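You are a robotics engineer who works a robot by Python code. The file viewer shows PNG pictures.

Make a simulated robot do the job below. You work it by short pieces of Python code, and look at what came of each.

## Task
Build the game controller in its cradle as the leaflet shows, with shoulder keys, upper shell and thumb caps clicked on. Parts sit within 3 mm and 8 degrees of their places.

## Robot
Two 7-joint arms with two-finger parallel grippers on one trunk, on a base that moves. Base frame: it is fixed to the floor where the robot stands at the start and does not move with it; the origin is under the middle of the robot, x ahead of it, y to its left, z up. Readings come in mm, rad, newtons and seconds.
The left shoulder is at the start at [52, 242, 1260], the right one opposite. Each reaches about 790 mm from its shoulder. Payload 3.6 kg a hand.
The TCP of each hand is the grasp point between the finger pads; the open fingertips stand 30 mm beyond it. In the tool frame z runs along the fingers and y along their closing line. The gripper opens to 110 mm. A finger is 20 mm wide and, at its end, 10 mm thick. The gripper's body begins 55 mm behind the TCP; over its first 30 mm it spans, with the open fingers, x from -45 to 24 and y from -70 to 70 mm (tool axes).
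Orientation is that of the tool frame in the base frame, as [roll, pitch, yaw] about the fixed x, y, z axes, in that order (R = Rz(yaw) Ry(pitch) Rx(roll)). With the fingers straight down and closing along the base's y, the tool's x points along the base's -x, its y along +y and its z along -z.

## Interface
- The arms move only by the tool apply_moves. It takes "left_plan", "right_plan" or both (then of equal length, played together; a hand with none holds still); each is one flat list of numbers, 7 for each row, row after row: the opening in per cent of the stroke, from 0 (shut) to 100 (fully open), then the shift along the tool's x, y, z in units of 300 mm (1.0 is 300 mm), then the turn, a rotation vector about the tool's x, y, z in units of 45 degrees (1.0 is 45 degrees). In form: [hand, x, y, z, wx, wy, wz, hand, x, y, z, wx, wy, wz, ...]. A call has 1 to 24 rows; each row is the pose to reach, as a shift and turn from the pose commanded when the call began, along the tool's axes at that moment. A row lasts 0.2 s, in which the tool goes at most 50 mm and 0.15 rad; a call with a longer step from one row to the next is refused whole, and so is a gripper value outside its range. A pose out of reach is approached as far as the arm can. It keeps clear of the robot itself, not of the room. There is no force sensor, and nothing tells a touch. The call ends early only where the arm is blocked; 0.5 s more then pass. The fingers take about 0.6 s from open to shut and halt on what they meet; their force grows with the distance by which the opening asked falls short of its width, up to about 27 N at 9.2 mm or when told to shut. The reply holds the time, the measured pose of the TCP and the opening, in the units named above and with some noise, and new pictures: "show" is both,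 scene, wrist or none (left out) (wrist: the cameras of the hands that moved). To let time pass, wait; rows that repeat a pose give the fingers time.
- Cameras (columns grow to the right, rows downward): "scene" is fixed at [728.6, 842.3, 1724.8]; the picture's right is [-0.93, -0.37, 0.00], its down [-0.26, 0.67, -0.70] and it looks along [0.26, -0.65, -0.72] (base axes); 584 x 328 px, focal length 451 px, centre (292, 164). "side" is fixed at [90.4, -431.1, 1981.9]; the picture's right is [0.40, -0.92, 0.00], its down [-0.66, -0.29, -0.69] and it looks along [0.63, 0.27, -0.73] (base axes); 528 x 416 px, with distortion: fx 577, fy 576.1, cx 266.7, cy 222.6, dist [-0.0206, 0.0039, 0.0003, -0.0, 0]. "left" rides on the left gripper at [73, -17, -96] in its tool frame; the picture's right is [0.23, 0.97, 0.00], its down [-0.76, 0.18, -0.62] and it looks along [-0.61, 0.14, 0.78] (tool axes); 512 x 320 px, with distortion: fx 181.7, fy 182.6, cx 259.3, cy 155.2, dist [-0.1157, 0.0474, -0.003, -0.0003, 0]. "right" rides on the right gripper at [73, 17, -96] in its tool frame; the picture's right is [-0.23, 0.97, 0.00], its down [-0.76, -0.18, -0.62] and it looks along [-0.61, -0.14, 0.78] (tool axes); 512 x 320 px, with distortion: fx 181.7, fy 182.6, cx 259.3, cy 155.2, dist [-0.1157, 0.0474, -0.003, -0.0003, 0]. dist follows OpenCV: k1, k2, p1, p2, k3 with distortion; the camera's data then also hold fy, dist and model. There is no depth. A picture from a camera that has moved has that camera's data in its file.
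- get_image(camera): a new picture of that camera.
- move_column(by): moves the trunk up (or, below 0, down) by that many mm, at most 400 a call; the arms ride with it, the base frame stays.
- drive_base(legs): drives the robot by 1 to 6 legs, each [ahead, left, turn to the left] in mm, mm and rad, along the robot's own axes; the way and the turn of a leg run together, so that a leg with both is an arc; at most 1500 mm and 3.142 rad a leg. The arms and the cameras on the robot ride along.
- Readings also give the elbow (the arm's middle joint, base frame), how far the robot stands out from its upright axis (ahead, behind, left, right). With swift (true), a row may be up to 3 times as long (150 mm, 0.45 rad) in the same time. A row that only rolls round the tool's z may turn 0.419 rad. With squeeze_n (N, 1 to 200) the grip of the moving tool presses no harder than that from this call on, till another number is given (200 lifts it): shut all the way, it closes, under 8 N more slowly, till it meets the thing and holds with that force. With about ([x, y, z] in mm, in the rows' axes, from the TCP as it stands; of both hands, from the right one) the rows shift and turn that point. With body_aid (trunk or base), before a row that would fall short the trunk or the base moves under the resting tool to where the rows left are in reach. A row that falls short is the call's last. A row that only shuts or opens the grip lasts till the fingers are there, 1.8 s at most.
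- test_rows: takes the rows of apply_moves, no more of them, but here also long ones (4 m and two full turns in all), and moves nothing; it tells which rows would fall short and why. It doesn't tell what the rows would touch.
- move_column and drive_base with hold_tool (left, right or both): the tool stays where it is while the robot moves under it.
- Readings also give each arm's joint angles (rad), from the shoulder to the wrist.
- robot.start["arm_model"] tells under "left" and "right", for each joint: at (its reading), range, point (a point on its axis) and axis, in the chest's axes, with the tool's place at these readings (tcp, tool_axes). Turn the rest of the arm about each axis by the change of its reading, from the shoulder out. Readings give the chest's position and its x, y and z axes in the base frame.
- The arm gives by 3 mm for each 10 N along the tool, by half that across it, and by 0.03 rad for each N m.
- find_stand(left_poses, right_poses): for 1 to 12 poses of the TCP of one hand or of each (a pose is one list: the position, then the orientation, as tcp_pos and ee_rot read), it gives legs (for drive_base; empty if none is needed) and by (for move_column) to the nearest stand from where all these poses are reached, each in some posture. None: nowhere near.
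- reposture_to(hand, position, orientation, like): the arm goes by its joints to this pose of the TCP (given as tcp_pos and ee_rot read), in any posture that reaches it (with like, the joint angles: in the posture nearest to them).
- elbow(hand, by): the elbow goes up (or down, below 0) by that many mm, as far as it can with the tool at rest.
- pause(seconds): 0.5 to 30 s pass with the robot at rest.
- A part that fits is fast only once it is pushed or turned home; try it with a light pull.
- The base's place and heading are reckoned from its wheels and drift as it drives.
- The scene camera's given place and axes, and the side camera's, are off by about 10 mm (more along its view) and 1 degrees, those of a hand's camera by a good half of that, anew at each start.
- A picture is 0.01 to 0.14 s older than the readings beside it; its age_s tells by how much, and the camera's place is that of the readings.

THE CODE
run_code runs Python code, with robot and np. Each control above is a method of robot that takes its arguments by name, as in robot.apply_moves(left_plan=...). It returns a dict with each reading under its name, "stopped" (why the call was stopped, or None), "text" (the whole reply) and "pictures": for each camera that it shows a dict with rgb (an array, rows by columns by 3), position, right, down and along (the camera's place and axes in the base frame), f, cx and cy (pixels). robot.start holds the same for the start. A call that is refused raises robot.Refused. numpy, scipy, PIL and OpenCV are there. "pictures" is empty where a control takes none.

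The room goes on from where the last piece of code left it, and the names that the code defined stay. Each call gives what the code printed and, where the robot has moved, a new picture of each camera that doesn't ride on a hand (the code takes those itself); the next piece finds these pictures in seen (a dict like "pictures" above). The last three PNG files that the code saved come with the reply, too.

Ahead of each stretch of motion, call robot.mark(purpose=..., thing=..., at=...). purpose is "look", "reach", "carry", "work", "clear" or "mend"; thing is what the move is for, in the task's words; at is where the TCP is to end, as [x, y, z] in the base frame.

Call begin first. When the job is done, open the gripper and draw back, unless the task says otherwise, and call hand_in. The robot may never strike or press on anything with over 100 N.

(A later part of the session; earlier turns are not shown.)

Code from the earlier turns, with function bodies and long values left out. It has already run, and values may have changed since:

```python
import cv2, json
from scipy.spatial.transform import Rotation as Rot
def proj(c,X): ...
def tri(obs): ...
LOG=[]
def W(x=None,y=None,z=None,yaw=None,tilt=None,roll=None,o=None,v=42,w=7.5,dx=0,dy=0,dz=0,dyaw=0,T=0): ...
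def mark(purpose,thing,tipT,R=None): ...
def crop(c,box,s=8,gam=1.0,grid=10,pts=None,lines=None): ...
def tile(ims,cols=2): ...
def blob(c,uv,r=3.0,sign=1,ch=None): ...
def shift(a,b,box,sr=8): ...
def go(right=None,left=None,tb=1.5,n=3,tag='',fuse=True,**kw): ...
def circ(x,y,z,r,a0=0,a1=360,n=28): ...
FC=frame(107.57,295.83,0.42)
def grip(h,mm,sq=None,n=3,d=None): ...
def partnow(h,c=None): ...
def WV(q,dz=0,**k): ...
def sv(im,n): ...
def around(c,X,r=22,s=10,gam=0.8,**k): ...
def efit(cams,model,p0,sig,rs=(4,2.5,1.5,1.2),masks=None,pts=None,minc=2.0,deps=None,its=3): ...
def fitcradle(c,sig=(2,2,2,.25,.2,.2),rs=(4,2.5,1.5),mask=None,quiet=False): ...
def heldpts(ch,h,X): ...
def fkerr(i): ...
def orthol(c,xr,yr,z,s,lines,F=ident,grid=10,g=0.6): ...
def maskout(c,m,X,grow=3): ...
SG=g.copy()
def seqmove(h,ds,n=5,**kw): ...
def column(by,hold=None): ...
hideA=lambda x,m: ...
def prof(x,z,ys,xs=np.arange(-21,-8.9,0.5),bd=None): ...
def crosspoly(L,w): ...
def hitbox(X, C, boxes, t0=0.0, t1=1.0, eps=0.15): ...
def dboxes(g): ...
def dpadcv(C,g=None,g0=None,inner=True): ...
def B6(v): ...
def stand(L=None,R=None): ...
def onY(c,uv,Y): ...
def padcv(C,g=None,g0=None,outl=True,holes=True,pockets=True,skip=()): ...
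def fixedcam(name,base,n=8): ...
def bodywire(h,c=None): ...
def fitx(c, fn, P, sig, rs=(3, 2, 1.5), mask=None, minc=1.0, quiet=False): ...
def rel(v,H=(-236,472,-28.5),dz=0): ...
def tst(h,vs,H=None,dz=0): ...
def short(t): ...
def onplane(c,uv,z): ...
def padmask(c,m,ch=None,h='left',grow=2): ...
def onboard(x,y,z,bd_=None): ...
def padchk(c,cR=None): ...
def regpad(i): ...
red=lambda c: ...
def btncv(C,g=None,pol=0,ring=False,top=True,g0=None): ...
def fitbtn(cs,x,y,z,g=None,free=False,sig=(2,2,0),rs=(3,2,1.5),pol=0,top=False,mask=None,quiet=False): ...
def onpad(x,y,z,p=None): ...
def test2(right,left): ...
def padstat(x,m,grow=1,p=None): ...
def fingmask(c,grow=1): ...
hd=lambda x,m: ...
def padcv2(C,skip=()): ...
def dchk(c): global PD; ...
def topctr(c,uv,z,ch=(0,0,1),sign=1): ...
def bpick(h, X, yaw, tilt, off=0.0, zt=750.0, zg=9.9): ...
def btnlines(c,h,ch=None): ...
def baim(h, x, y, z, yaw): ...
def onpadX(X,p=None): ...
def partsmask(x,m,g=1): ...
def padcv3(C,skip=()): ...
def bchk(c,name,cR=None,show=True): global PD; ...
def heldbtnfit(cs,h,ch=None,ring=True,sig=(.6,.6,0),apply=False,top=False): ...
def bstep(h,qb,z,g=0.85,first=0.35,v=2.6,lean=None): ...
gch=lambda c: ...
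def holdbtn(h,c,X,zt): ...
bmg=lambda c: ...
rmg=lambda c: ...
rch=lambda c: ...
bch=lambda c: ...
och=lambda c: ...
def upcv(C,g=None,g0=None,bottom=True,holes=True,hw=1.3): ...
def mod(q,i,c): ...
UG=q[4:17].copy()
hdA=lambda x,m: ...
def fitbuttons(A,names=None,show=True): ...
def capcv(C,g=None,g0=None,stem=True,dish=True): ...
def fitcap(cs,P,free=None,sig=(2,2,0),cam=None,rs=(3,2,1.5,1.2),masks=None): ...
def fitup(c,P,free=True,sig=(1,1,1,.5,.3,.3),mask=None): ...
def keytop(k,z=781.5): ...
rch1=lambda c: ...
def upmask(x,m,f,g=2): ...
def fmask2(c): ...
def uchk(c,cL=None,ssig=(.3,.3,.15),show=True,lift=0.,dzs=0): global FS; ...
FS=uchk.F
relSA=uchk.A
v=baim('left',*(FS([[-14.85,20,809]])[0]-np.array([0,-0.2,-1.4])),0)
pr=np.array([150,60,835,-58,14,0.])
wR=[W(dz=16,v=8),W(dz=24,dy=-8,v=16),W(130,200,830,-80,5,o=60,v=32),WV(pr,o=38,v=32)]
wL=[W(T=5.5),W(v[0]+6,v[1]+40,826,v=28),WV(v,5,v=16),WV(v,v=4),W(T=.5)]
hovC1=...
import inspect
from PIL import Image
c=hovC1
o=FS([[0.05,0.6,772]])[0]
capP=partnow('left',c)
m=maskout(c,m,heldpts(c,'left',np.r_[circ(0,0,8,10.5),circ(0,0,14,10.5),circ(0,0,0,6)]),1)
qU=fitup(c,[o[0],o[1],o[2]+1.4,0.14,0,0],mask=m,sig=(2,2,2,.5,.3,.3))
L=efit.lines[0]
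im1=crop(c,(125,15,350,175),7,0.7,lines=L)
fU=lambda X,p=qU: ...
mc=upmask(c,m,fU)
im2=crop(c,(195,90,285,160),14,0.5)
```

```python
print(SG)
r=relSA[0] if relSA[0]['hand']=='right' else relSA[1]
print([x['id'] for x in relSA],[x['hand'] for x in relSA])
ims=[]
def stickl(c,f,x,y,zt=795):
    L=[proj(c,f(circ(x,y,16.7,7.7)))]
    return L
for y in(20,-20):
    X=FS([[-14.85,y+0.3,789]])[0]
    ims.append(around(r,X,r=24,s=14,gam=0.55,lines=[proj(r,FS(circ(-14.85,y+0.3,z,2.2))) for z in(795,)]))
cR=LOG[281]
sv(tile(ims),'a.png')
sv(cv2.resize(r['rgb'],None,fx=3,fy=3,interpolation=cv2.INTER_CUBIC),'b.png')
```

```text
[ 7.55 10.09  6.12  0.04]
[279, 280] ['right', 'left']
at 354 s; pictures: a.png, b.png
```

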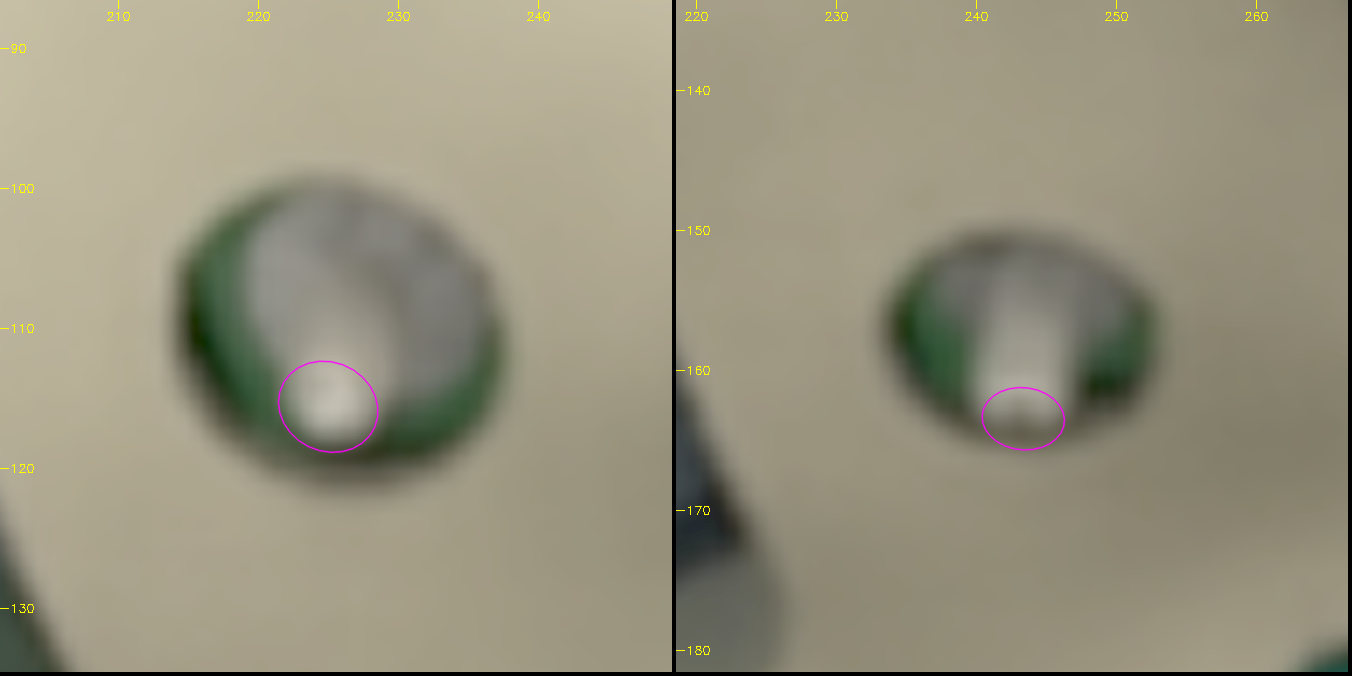

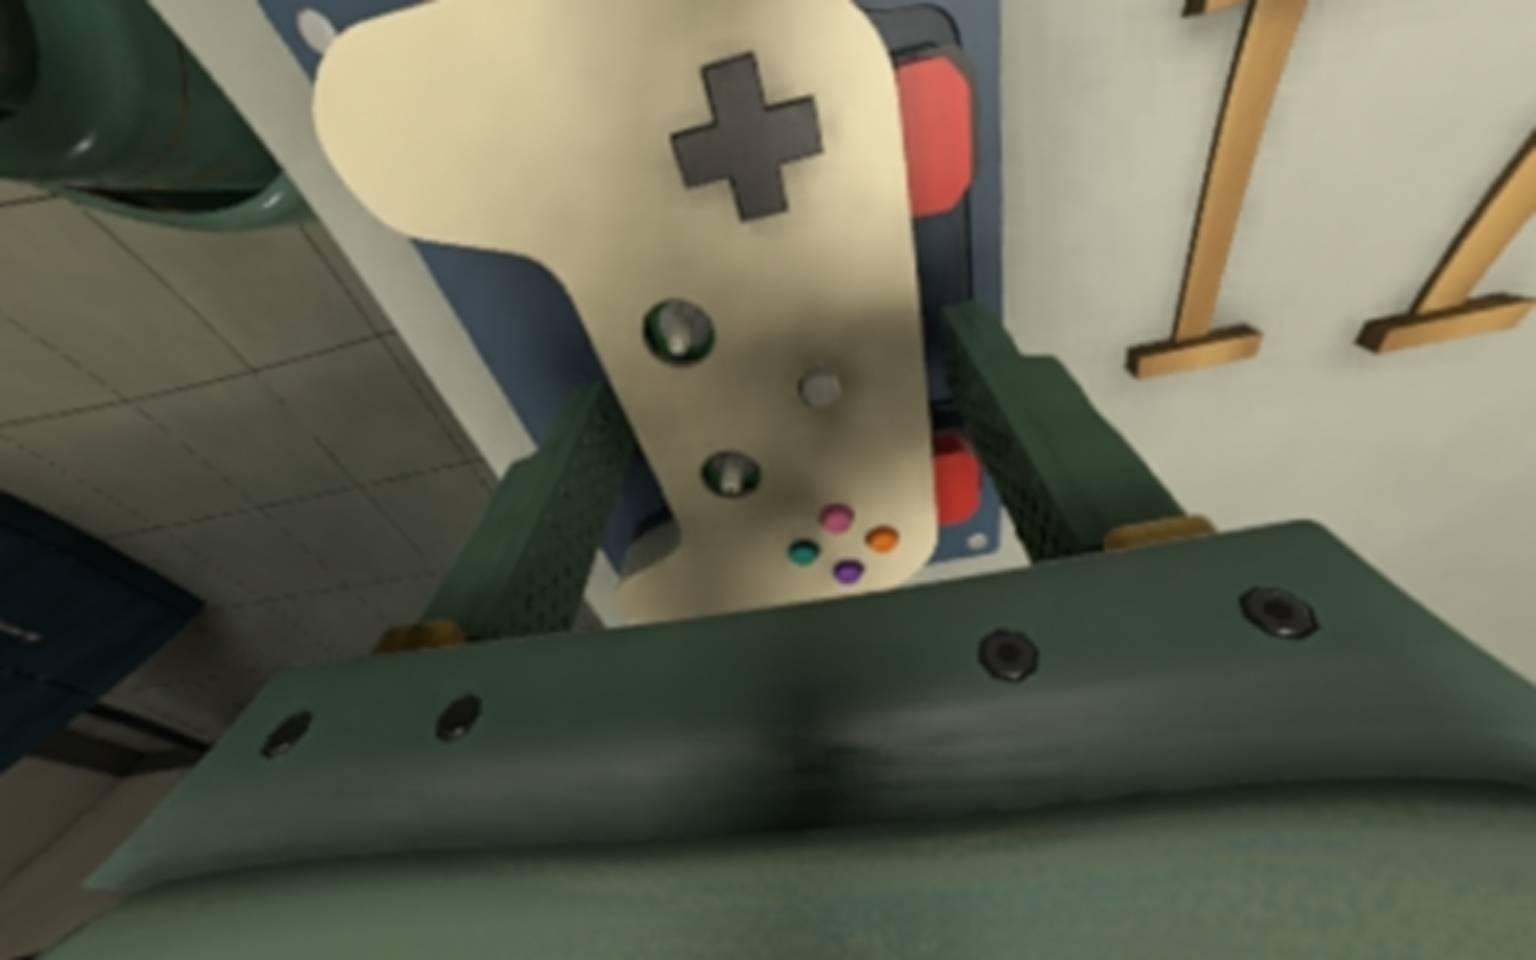

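```python
ims=[]
c=hovC1
for y in(-20.04,20.04):
    X=fU([[-14.99,y,16.7]])[0]
    ims.append(around(c,X,r=16,s=20,gam=0.6,lines=[proj(c,fU(circ(-14.99,y,z,2.3))) for z in(11,23)]+[(proj(c,fU(circ(-14.99,y,11,6.1))),1)]))
qr=fitup(r,[*FS([[0.05,0.6,772]])[0],0.14,0,0],mask=fmask2(r),sig=(2,2,2,.5,.3,.3))
fr_=lambda X,p=qr:np.array(X)@Rot.from_euler('ZYX',p[3:6],degrees=True).as_matrix().T+p[:3]
for y in(-20.04,20.04):
    X=fr_([[-14.99,y,16.7]])[0]
    ims.append(around(r,X,r=16,s=20,gam=0.6,lines=[proj(r,fr_(circ(-14.99,y,z,2.3))) for z in(11,23)]+[(proj(r,fr_(circ(-14.99,y,11,6.1))),1)]))
sv(tile(ims),'a.png')
qc=fitcap([c],partnow('left',c)[0],sig=(1,1,.3))
sv(around(c,partnow('left',c)[0]+[0,0,10],r=20,s=20,gam=0.45,lines=efit.lines[0]),'b.png')
print('hole',fU([[-14.99,20.04,23]]),fU([[-14.99,20.04,13]]),'cap',partnow('left',c)[0])
```

```text
upper [116.45 296.7  772.62   0.13  -0.64   0.29  -0.31] sd [0.03 0.03 0.05 0.02 0.1  0.06 0.01] n=293 med=0.22px
cap [100.57 316.51 809.91   9.92   8.4   12.7    6.55  14.2    5.6 ] sd [0.19 0.15 0.28 0.   0.   0.   0.   0.   0.  ] n=26 med=0.17px 
hole [[100.71 316.45 795.94]] [[100.82 316.42 785.94]] cap [100.57 316.73 810.07]
at 354 s; pictures: a.png, b.png
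```

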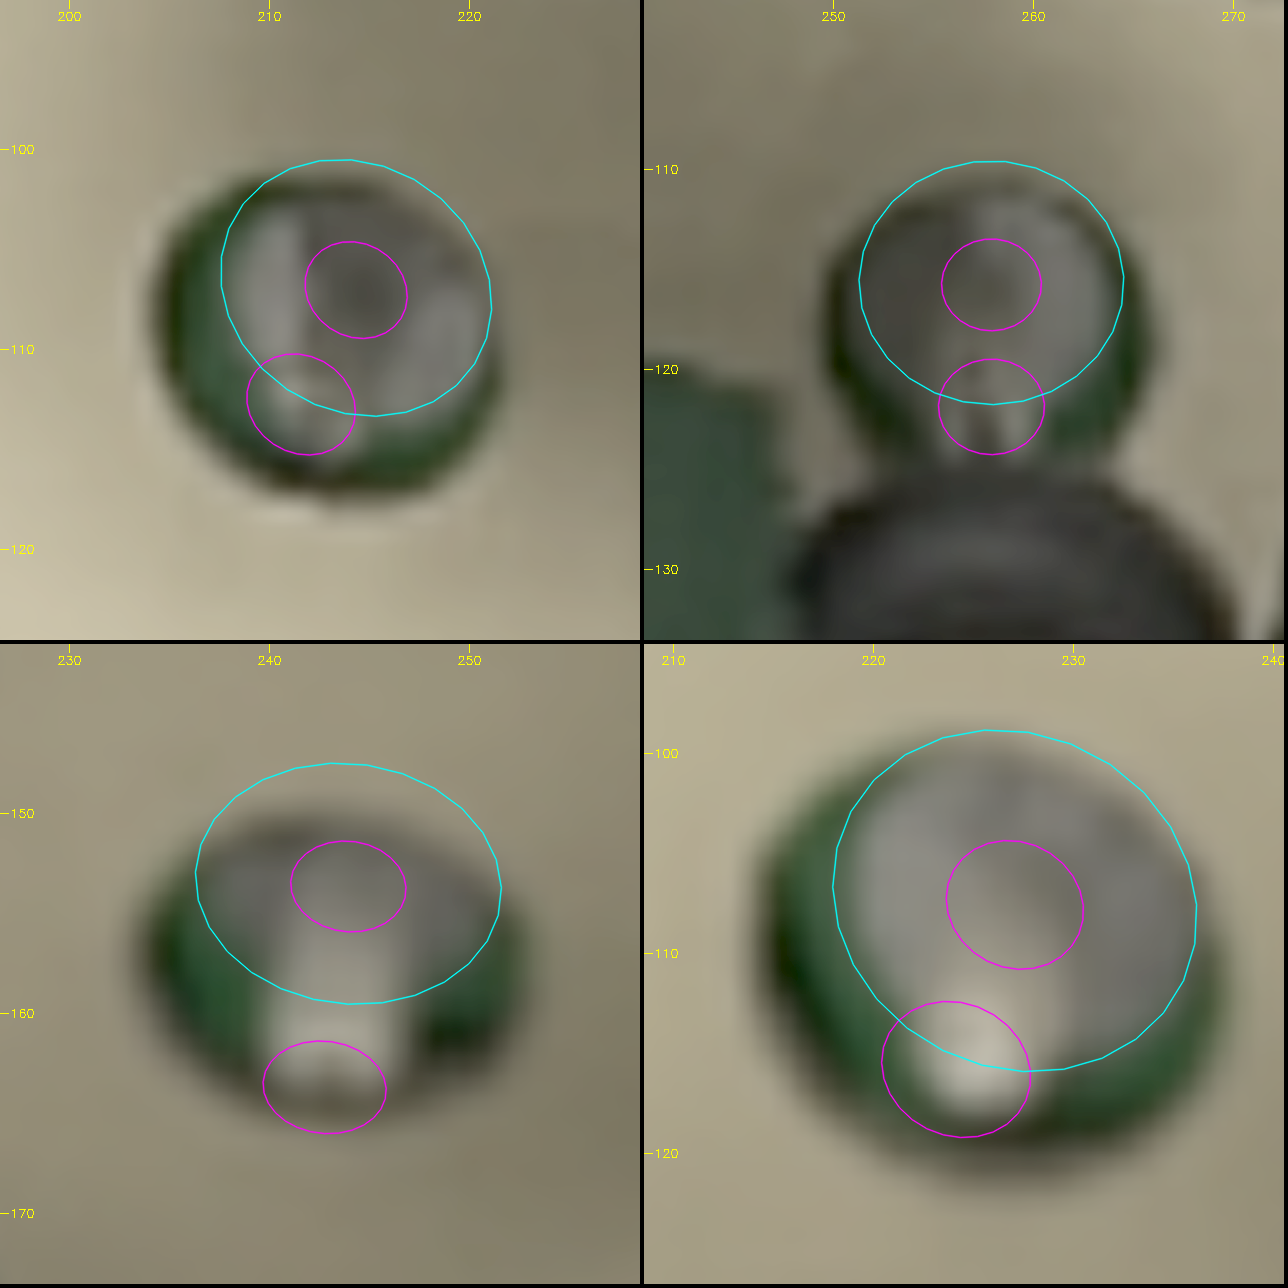

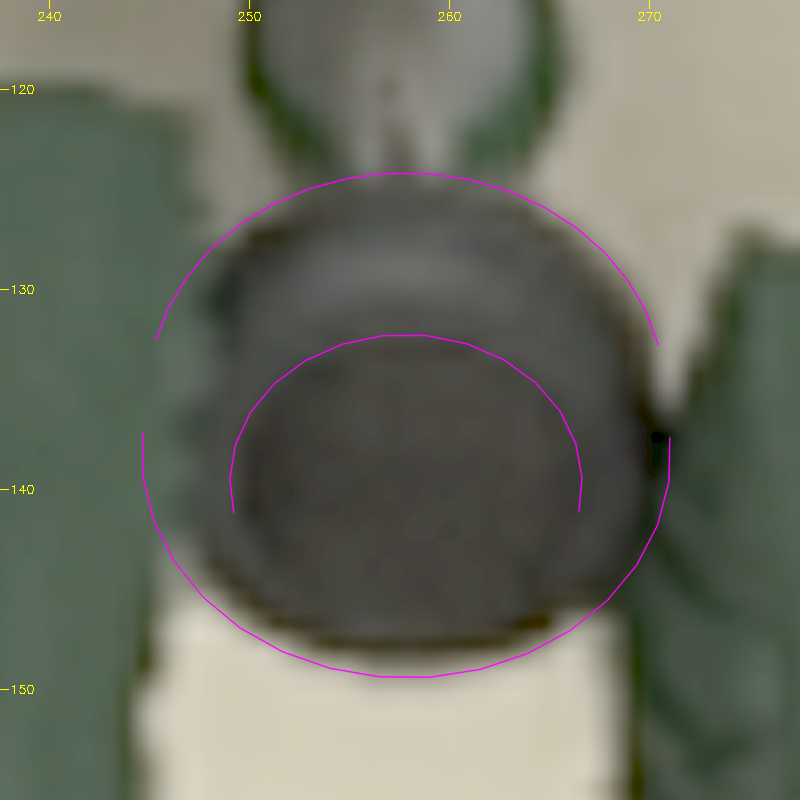

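```python
def capchk(c,ys,P=None,hide=None,show=True):
    h=c['hand']; m=fmask2(c)
    m=maskout(c,m,heldpts(c,h,np.r_[circ(0,0,8,10.5),circ(0,0,14,10.5),circ(0,0,0,6)]),1)
    if hide is not None: m=hide(c,m)
    P=capchk.q[:6] if P is None else P
    q=fitup(c,np.r_[P[:4],-0.6 if h=='left' else 0,0],mask=m,sig=(2,2,2,.5,.2,.2)); capchk.q=q; L=efit.lines[0]
    f=lambda X,p=q:np.array(X)@Rot.from_euler('ZYX',p[3:6],degrees=True).as_matrix().T+p[:3]
    S=f([[-14.99+0.35,ys,16.7]])[0]; cp=partnow(h,c)[0]
    print('shaft@top',S,'cap foot',cp,'cap-shaft',cp-S); capchk.f=f
    capchk.im=around(c,cp+[0,0,8],r=36,s=12,gam=0.55,lines=L)
    return cp-S
capchk.q=qU
mark('carry','thumb cap',[101.6,316.9,793,0,0,0])
preC1=seqmove('left',[(0.5,-0.2,-6),(0.5,-0.2,-10.5)])
e=capchk(preC1,20.0); sv(capchk.im,'a.png')
```

```text
left #283 t=354.5 [101.51 316.99 805.57  -0.07   0.08  -0.17] meas-pred [ 1.33 -0.35 -0.95 -0.01  0.04  0.04] open 18.9
upper [114.79 296.59 773.44   0.25  -0.58  -0.13  -0.35] sd [0.04 0.03 0.06 0.04 0.06 0.06 0.02] n=319 med=0.11px
shaft@top [ 99.9  316.56 789.94] cap foot [101.07 316.53 799.57] cap-shaft [ 1.17 -0.04  9.63]
at 355 s; pictures: scene, side, a.png
```

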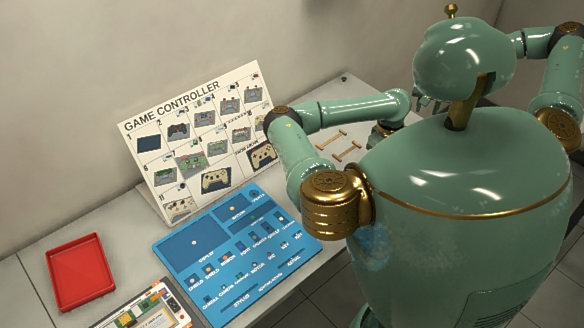

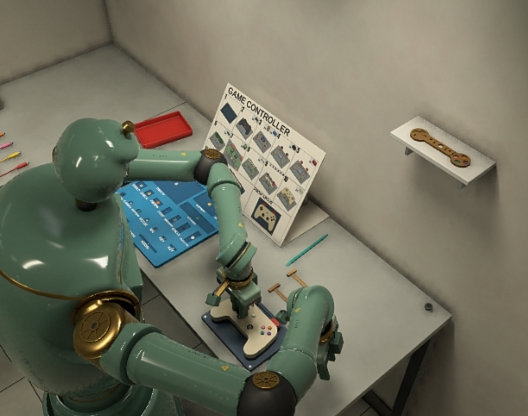

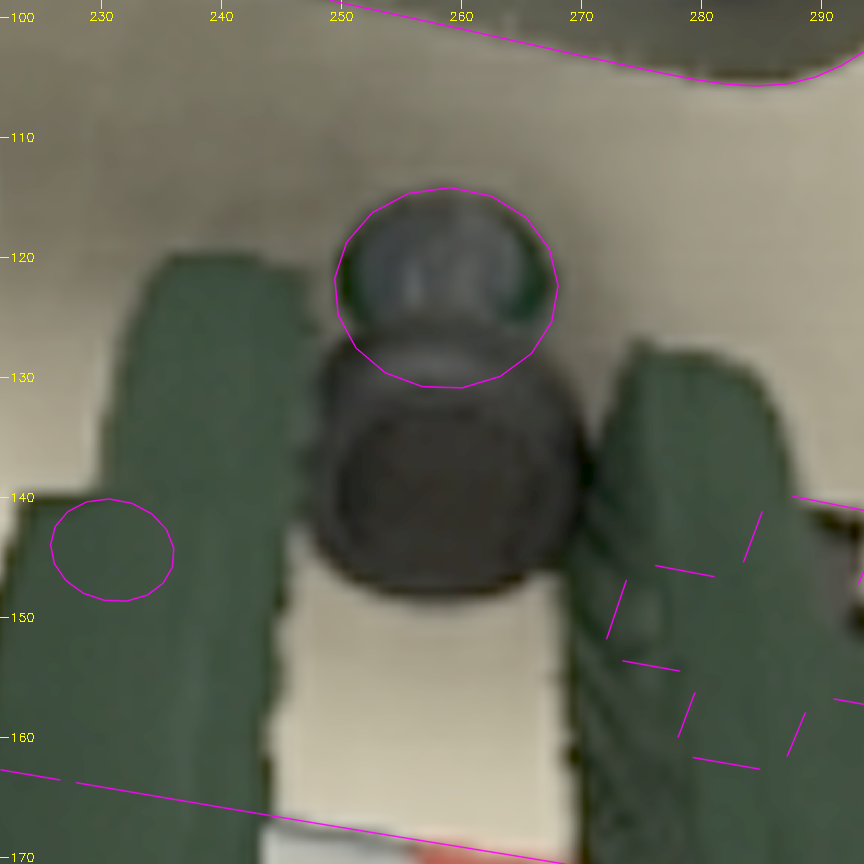

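```python
preC1b=seqmove('left',[(-0.7,0,-1),(-0.7,0,-2)])
e=capchk(preC1b,20.0); sv(capchk.im,'a.png')
```

```text
left #284 t=355.4 [100.81 316.99 803.57  -0.07   0.08  -0.17] meas-pred [-0.45 -0.6   0.16 -0.01  0.01  0.01] open 18.9
upper [115.7  296.47 772.78   0.24  -0.59  -0.12  -0.34] sd [0.04 0.03 0.06 0.04 0.06 0.06 0.02] n=317 med=0.13px
shaft@top [100.81 316.44 789.28] cap foot [100.37 316.53 797.57] cap-shaft [-0.44  0.08  8.29]
at 355 s; pictures: scene, side, a.png
```

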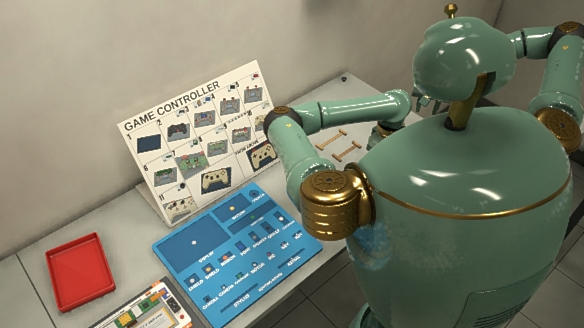

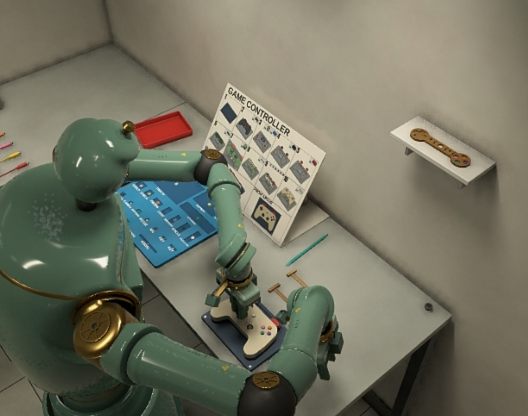

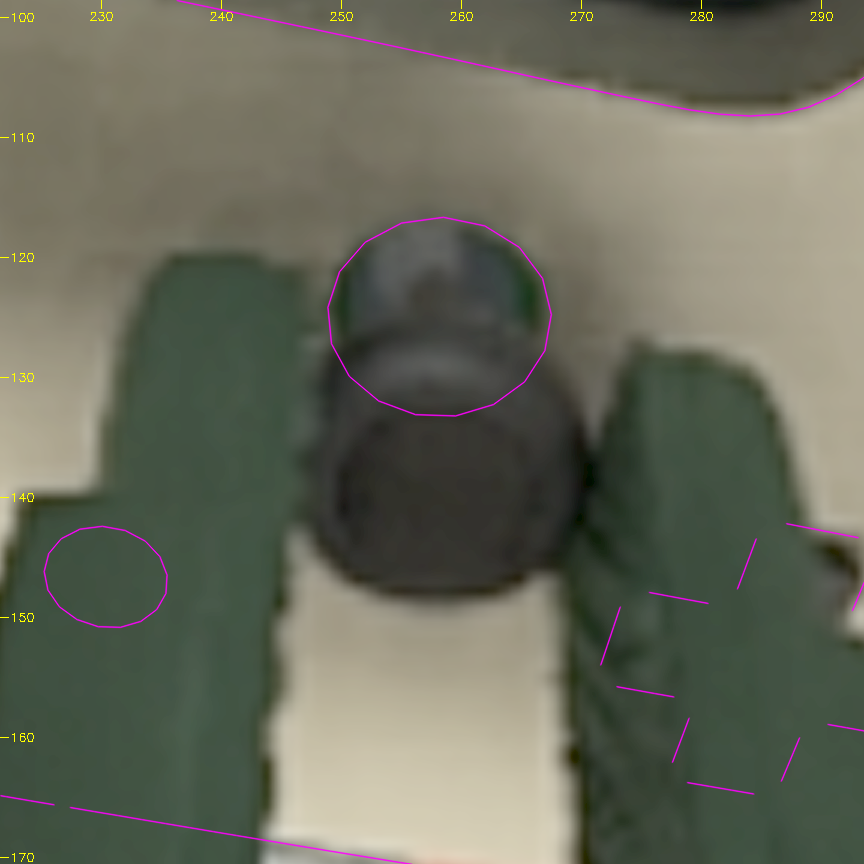

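```python
inC1=seqmove('left',[(0.1,0,-3.5),(0.1,0,-7)])
e=capchk(inC1,20.0); sv(capchk.im,'a.png')
```

```text
left #285 t=356.1 [100.91 316.99 796.57  -0.07   0.08  -0.17] meas-pred [ 1.34  0.45  1.13 -0.08  0.05  0.08] open 18.9
upper [114.97 296.8  772.09   0.29  -0.57  -0.15  -0.36] sd [0.05 0.03 0.06 0.04 0.06 0.06 0.02] n=310 med=0.13px
shaft@top [100.07 316.76 788.6 ] cap foot [100.47 316.53 790.57] cap-shaft [ 0.4  -0.24  1.98]
at 356 s; pictures: scene, side, a.png
```

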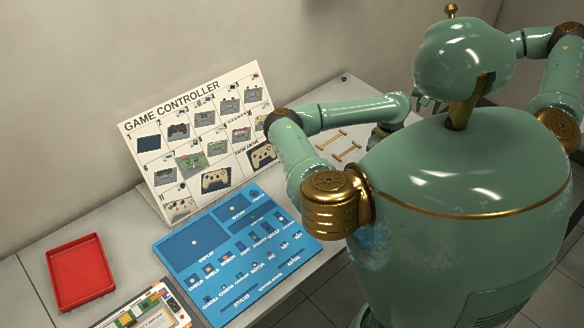

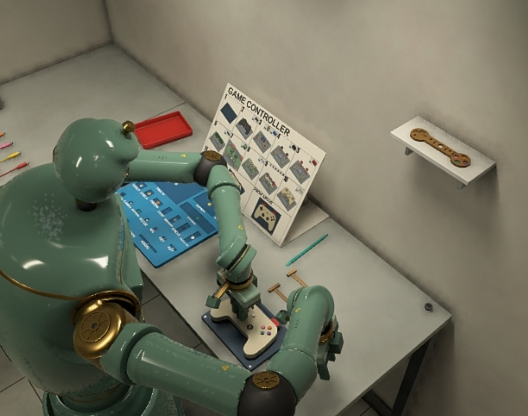

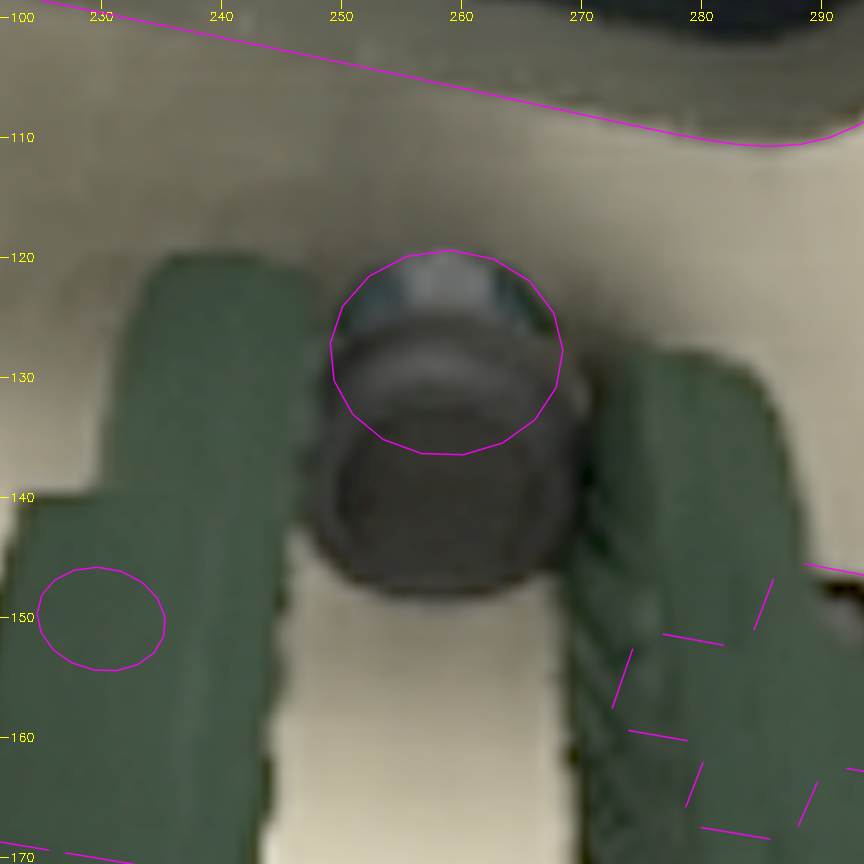

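```python
for a in(hovC1,preC1,preC1b,inC1): print(a['id'],shift(hovC1,a,(249,134,268,152),4),shift(hovC1,a,(251,128,266,146),4),np.round(a['dev'],2),fkerr(a['id'])[:3])
sv(tile([crop(a,(238,112,280,156),16,0.4) for a in(preC1b,inC1)]),'a.png')
```

```text
282 (array([-0.08,  0.05], dtype=float32), 1.0) (array([0.02, 0.02], dtype=float32), 1.0) [-1.73  0.83 -0.58 -0.12  0.1  -0.12] [-2.15  1.26  0.2 ]
283 (array([-0.04,  0.04], dtype=float32), 0.9991360306739807) (array([ 0.03, -0.02], dtype=float32), 0.9873955845832825) [ 1.33 -0.35 -0.95 -0.01  0.04  0.04] [-0.12 -0.83  0.93]
284 (array([-0.02,  0.03], dtype=float32), 0.9987166523933411) (array([0.03, 0.  ], dtype=float32), 0.98859703540802) [-0.45 -0.6   0.16 -0.01  0.01  0.01] [-1.18 -0.81  1.74]
285 (array([ 0.05, -0.07], dtype=float32), 0.9896969795227051) (array([ 0.08, -0.03], dtype=float32), 0.98492431640625) [ 1.34  0.45  1.13 -0.08  0.05  0.08] [-0.59 -0.88  2.08]
at 356 s; pictures: a.png
```

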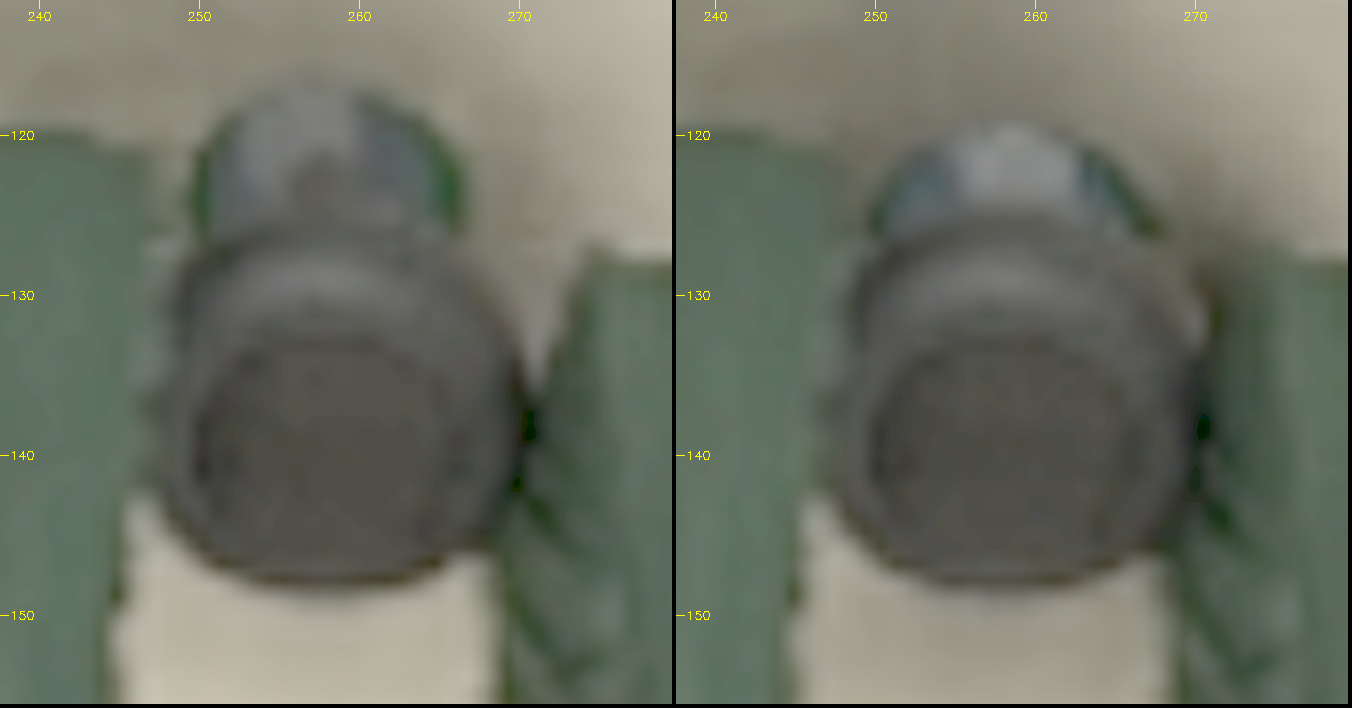

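```python
mark('work','thumb cap',[100.9,317,789,0,0,0])
inC1b=seqmove('left',[(-0.1,0.1,-2),(-0.1,0.1,-4)])
e=capchk(inC1b,20.0); print(shift(hovC1,inC1b,(249,134,268,152),4),fkerr(inC1b['id'])[:3]); sv(capchk.im,'a.png')
```

```text
left #286 t=356.7 [100.81 317.09 792.57  -0.07   0.08  -0.17] meas-pred [ 0.95  0.19  3.52 -0.    0.17 -0.1 ] open 18.9
upper [115.13 296.81 769.42   0.27  -0.39  -0.03  -0.34] sd [0.05 0.03 0.06 0.04 0.06 0.06 0.02] n=310 med=0.14px
shaft@top [100.28 316.75 786.01] cap foot [100.37 316.63 786.57] cap-shaft [ 0.08 -0.12  0.56]
(array([-0.03, -0.03], dtype=float32), 0.9878140687942505) [-1.1  -0.75  4.61]
at 357 s; pictures: scene, side, a.png
```

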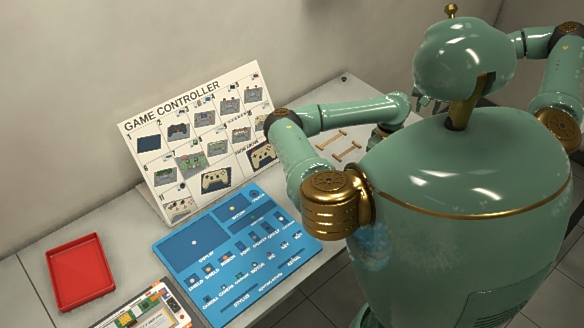

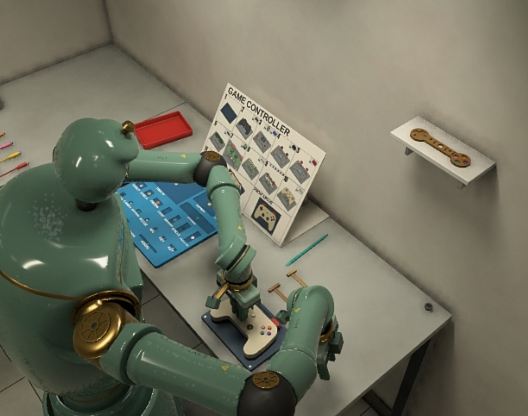

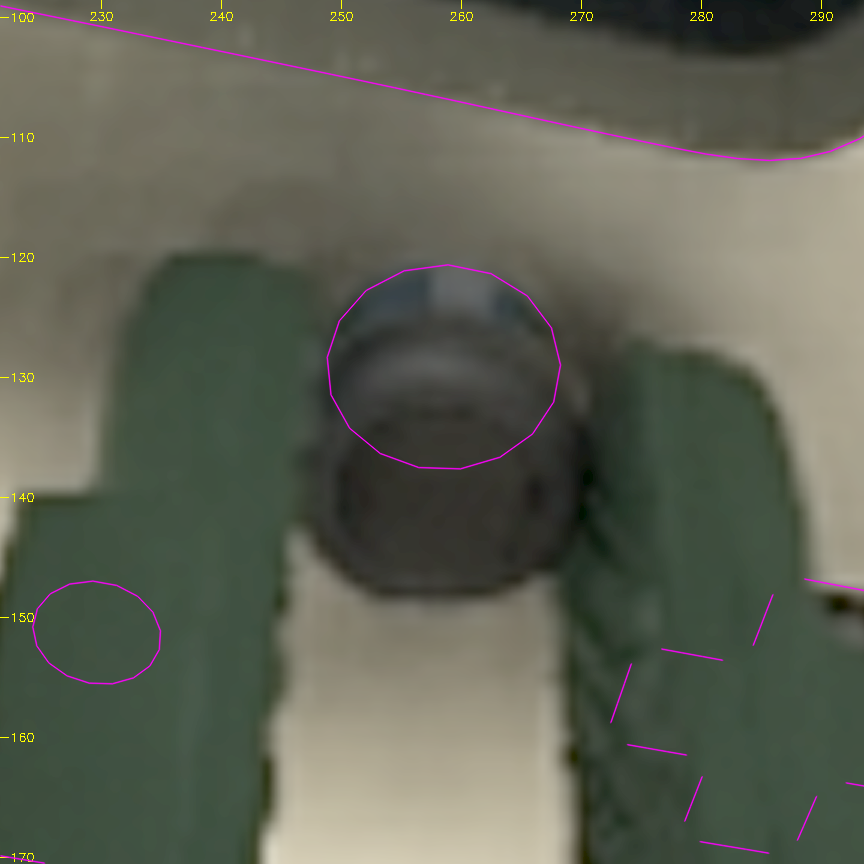

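```python
inC1c=seqmove('left',[(0,0,-1.8),(0,0,-3.2)])
e=capchk(inC1c,20.0,P=capchk.q[:6]-[0,0,2.5,0,0,0]); print(shift(hovC1,inC1c,(249,134,268,152),4),fkerr(inC1c['id'])[:3]); sv(capchk.im,'a.png')
```

```text
left #287 t=357.2 [100.81 317.09 789.37  -0.07   0.08  -0.17] meas-pred [-0.44 -0.07  5.32  0.02  0.16 -0.12] open 18.9
upper [115.86 296.85 766.76   0.26  -0.32   0.03  -0.34] sd [0.04 0.03 0.06 0.04 0.06 0.06 0.02] n=306 med=0.12px
shaft@top [101.04 316.78 783.39] cap foot [100.37 316.63 783.37] cap-shaft [-0.68 -0.15 -0.02]
(array([0.02, 0.05], dtype=float32), 0.9876513481140137) [-0.85  0.35  6.69]
at 357 s; pictures: scene, side, a.png
```

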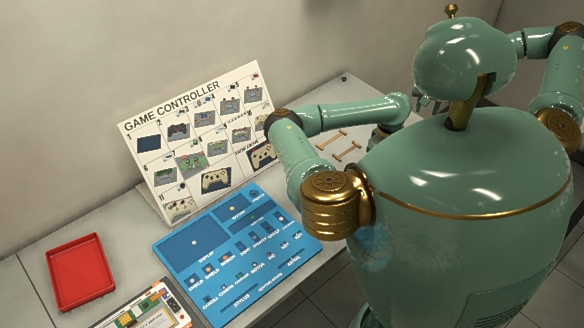

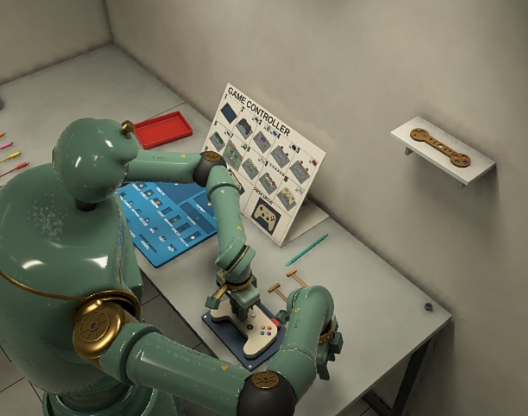

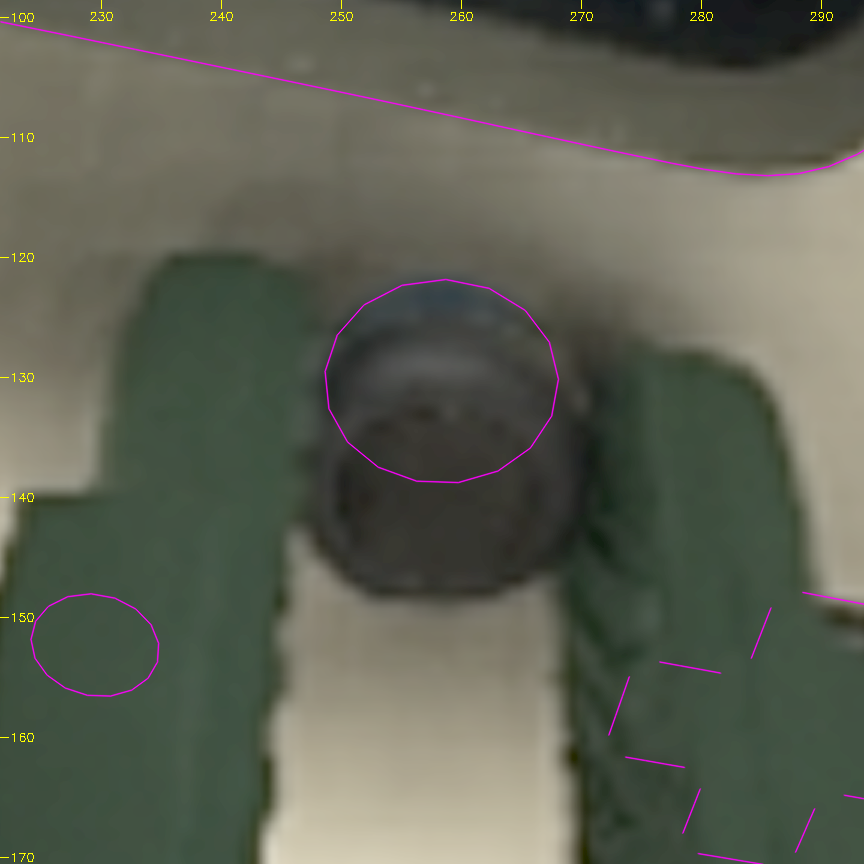

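```python
inC1d=seqmove('left',[(0.1,0,-1.5),(0.1,0,-2.7)])
e=capchk(inC1d,20.0,P=capchk.q[:6]-[0,0,2.5,0,0,0]); print(shift(hovC1,inC1d,(249,134,268,152),4),fkerr(inC1d['id'])[:3]); sv(capchk.im,'a.png')
```

```text
left #288 t=357.9 [100.91 317.09 786.67  -0.07   0.08  -0.17] meas-pred [ 0.04 -0.71  8.29 -0.12  0.16 -0.25] open 18.9
upper [116.09 297.1  764.35   0.35  -0.45   0.08  -0.36] sd [0.05 0.03 0.06 0.04 0.06 0.06 0.02] n=309 med=0.13px
shaft@top [101.19 316.99 780.96] cap foot [100.47 316.63 780.67] cap-shaft [-0.73 -0.36 -0.29]
(array([0.16, 0.17], dtype=float32), 0.9845361709594727) [-1.27 -0.17  9.28]
at 358 s; pictures: scene, side, a.png
```

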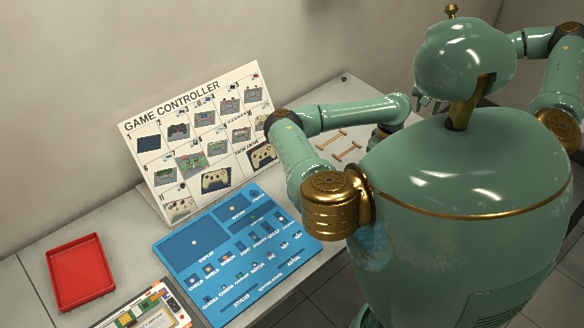

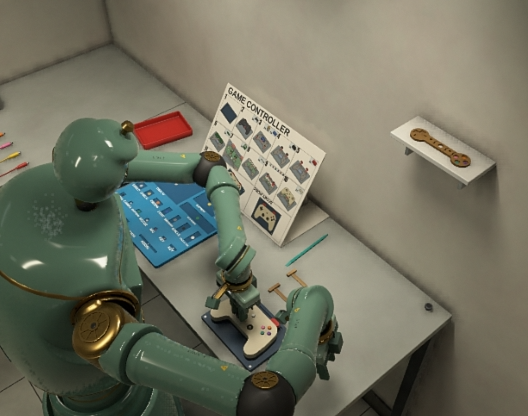

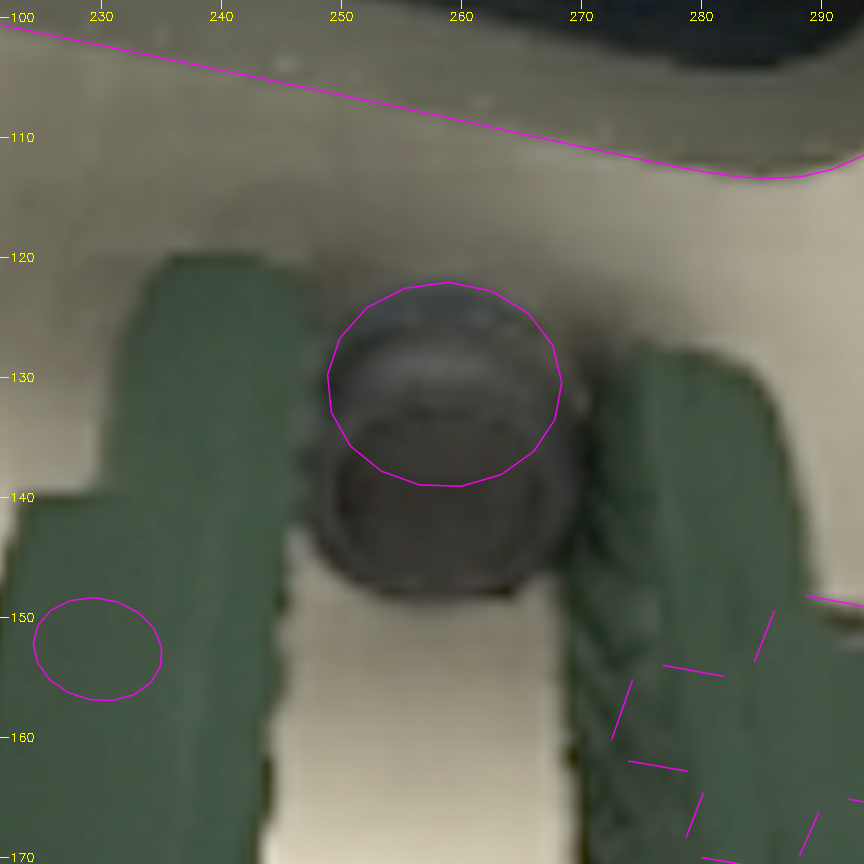

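```python
pullC1=seqmove('left',[(0,0,8),(0,0,13.6)])
e=capchk(pullC1,20.0,P=np.r_[capchk.q[:2],774.5,capchk.q[3:6]]); print(shift(hovC1,pullC1,(249,134,268,152),4),fkerr(pullC1['id'])[:3])
q0=capchk.q.copy()
m=upmask(pullC1,fmask2(pullC1),capchk.f); d=fitcradle(pullC1,mask=m)
sv(tile([crop(a,(110,0,380,190),3,0.7) for a in(inC1,pullC1)]+[capchk.im]),'a.png')
```

```text
left #289 t=358.6 [100.91 317.09 800.27  -0.07   0.08  -0.17] meas-pred [ 1.09  1.19 -0.52  0.07  0.03  0.06] open 18.9
upper [115.5  296.65 774.66   0.42  -0.66   0.56  -0.34] sd [0.04 0.03 0.06 0.04 0.06 0.06 0.02] n=307 med=0.13px
shaft@top [100.53 316.38 791.38] cap foot [100.47 316.63 794.27] cap-shaft [-0.06  0.25  2.89]
(array([0.18, 0.15], dtype=float32), 0.9874669313430786) [0.01 0.24 0.56]
cradle fit [ 1.68  0.02 -1.18 -0.03 -0.18  0.13] sd [0.07 0.18 0.13 0.03 0.07 0.13] n=82 med=0.11px
at 359 s; pictures: scene, side, a.png
```

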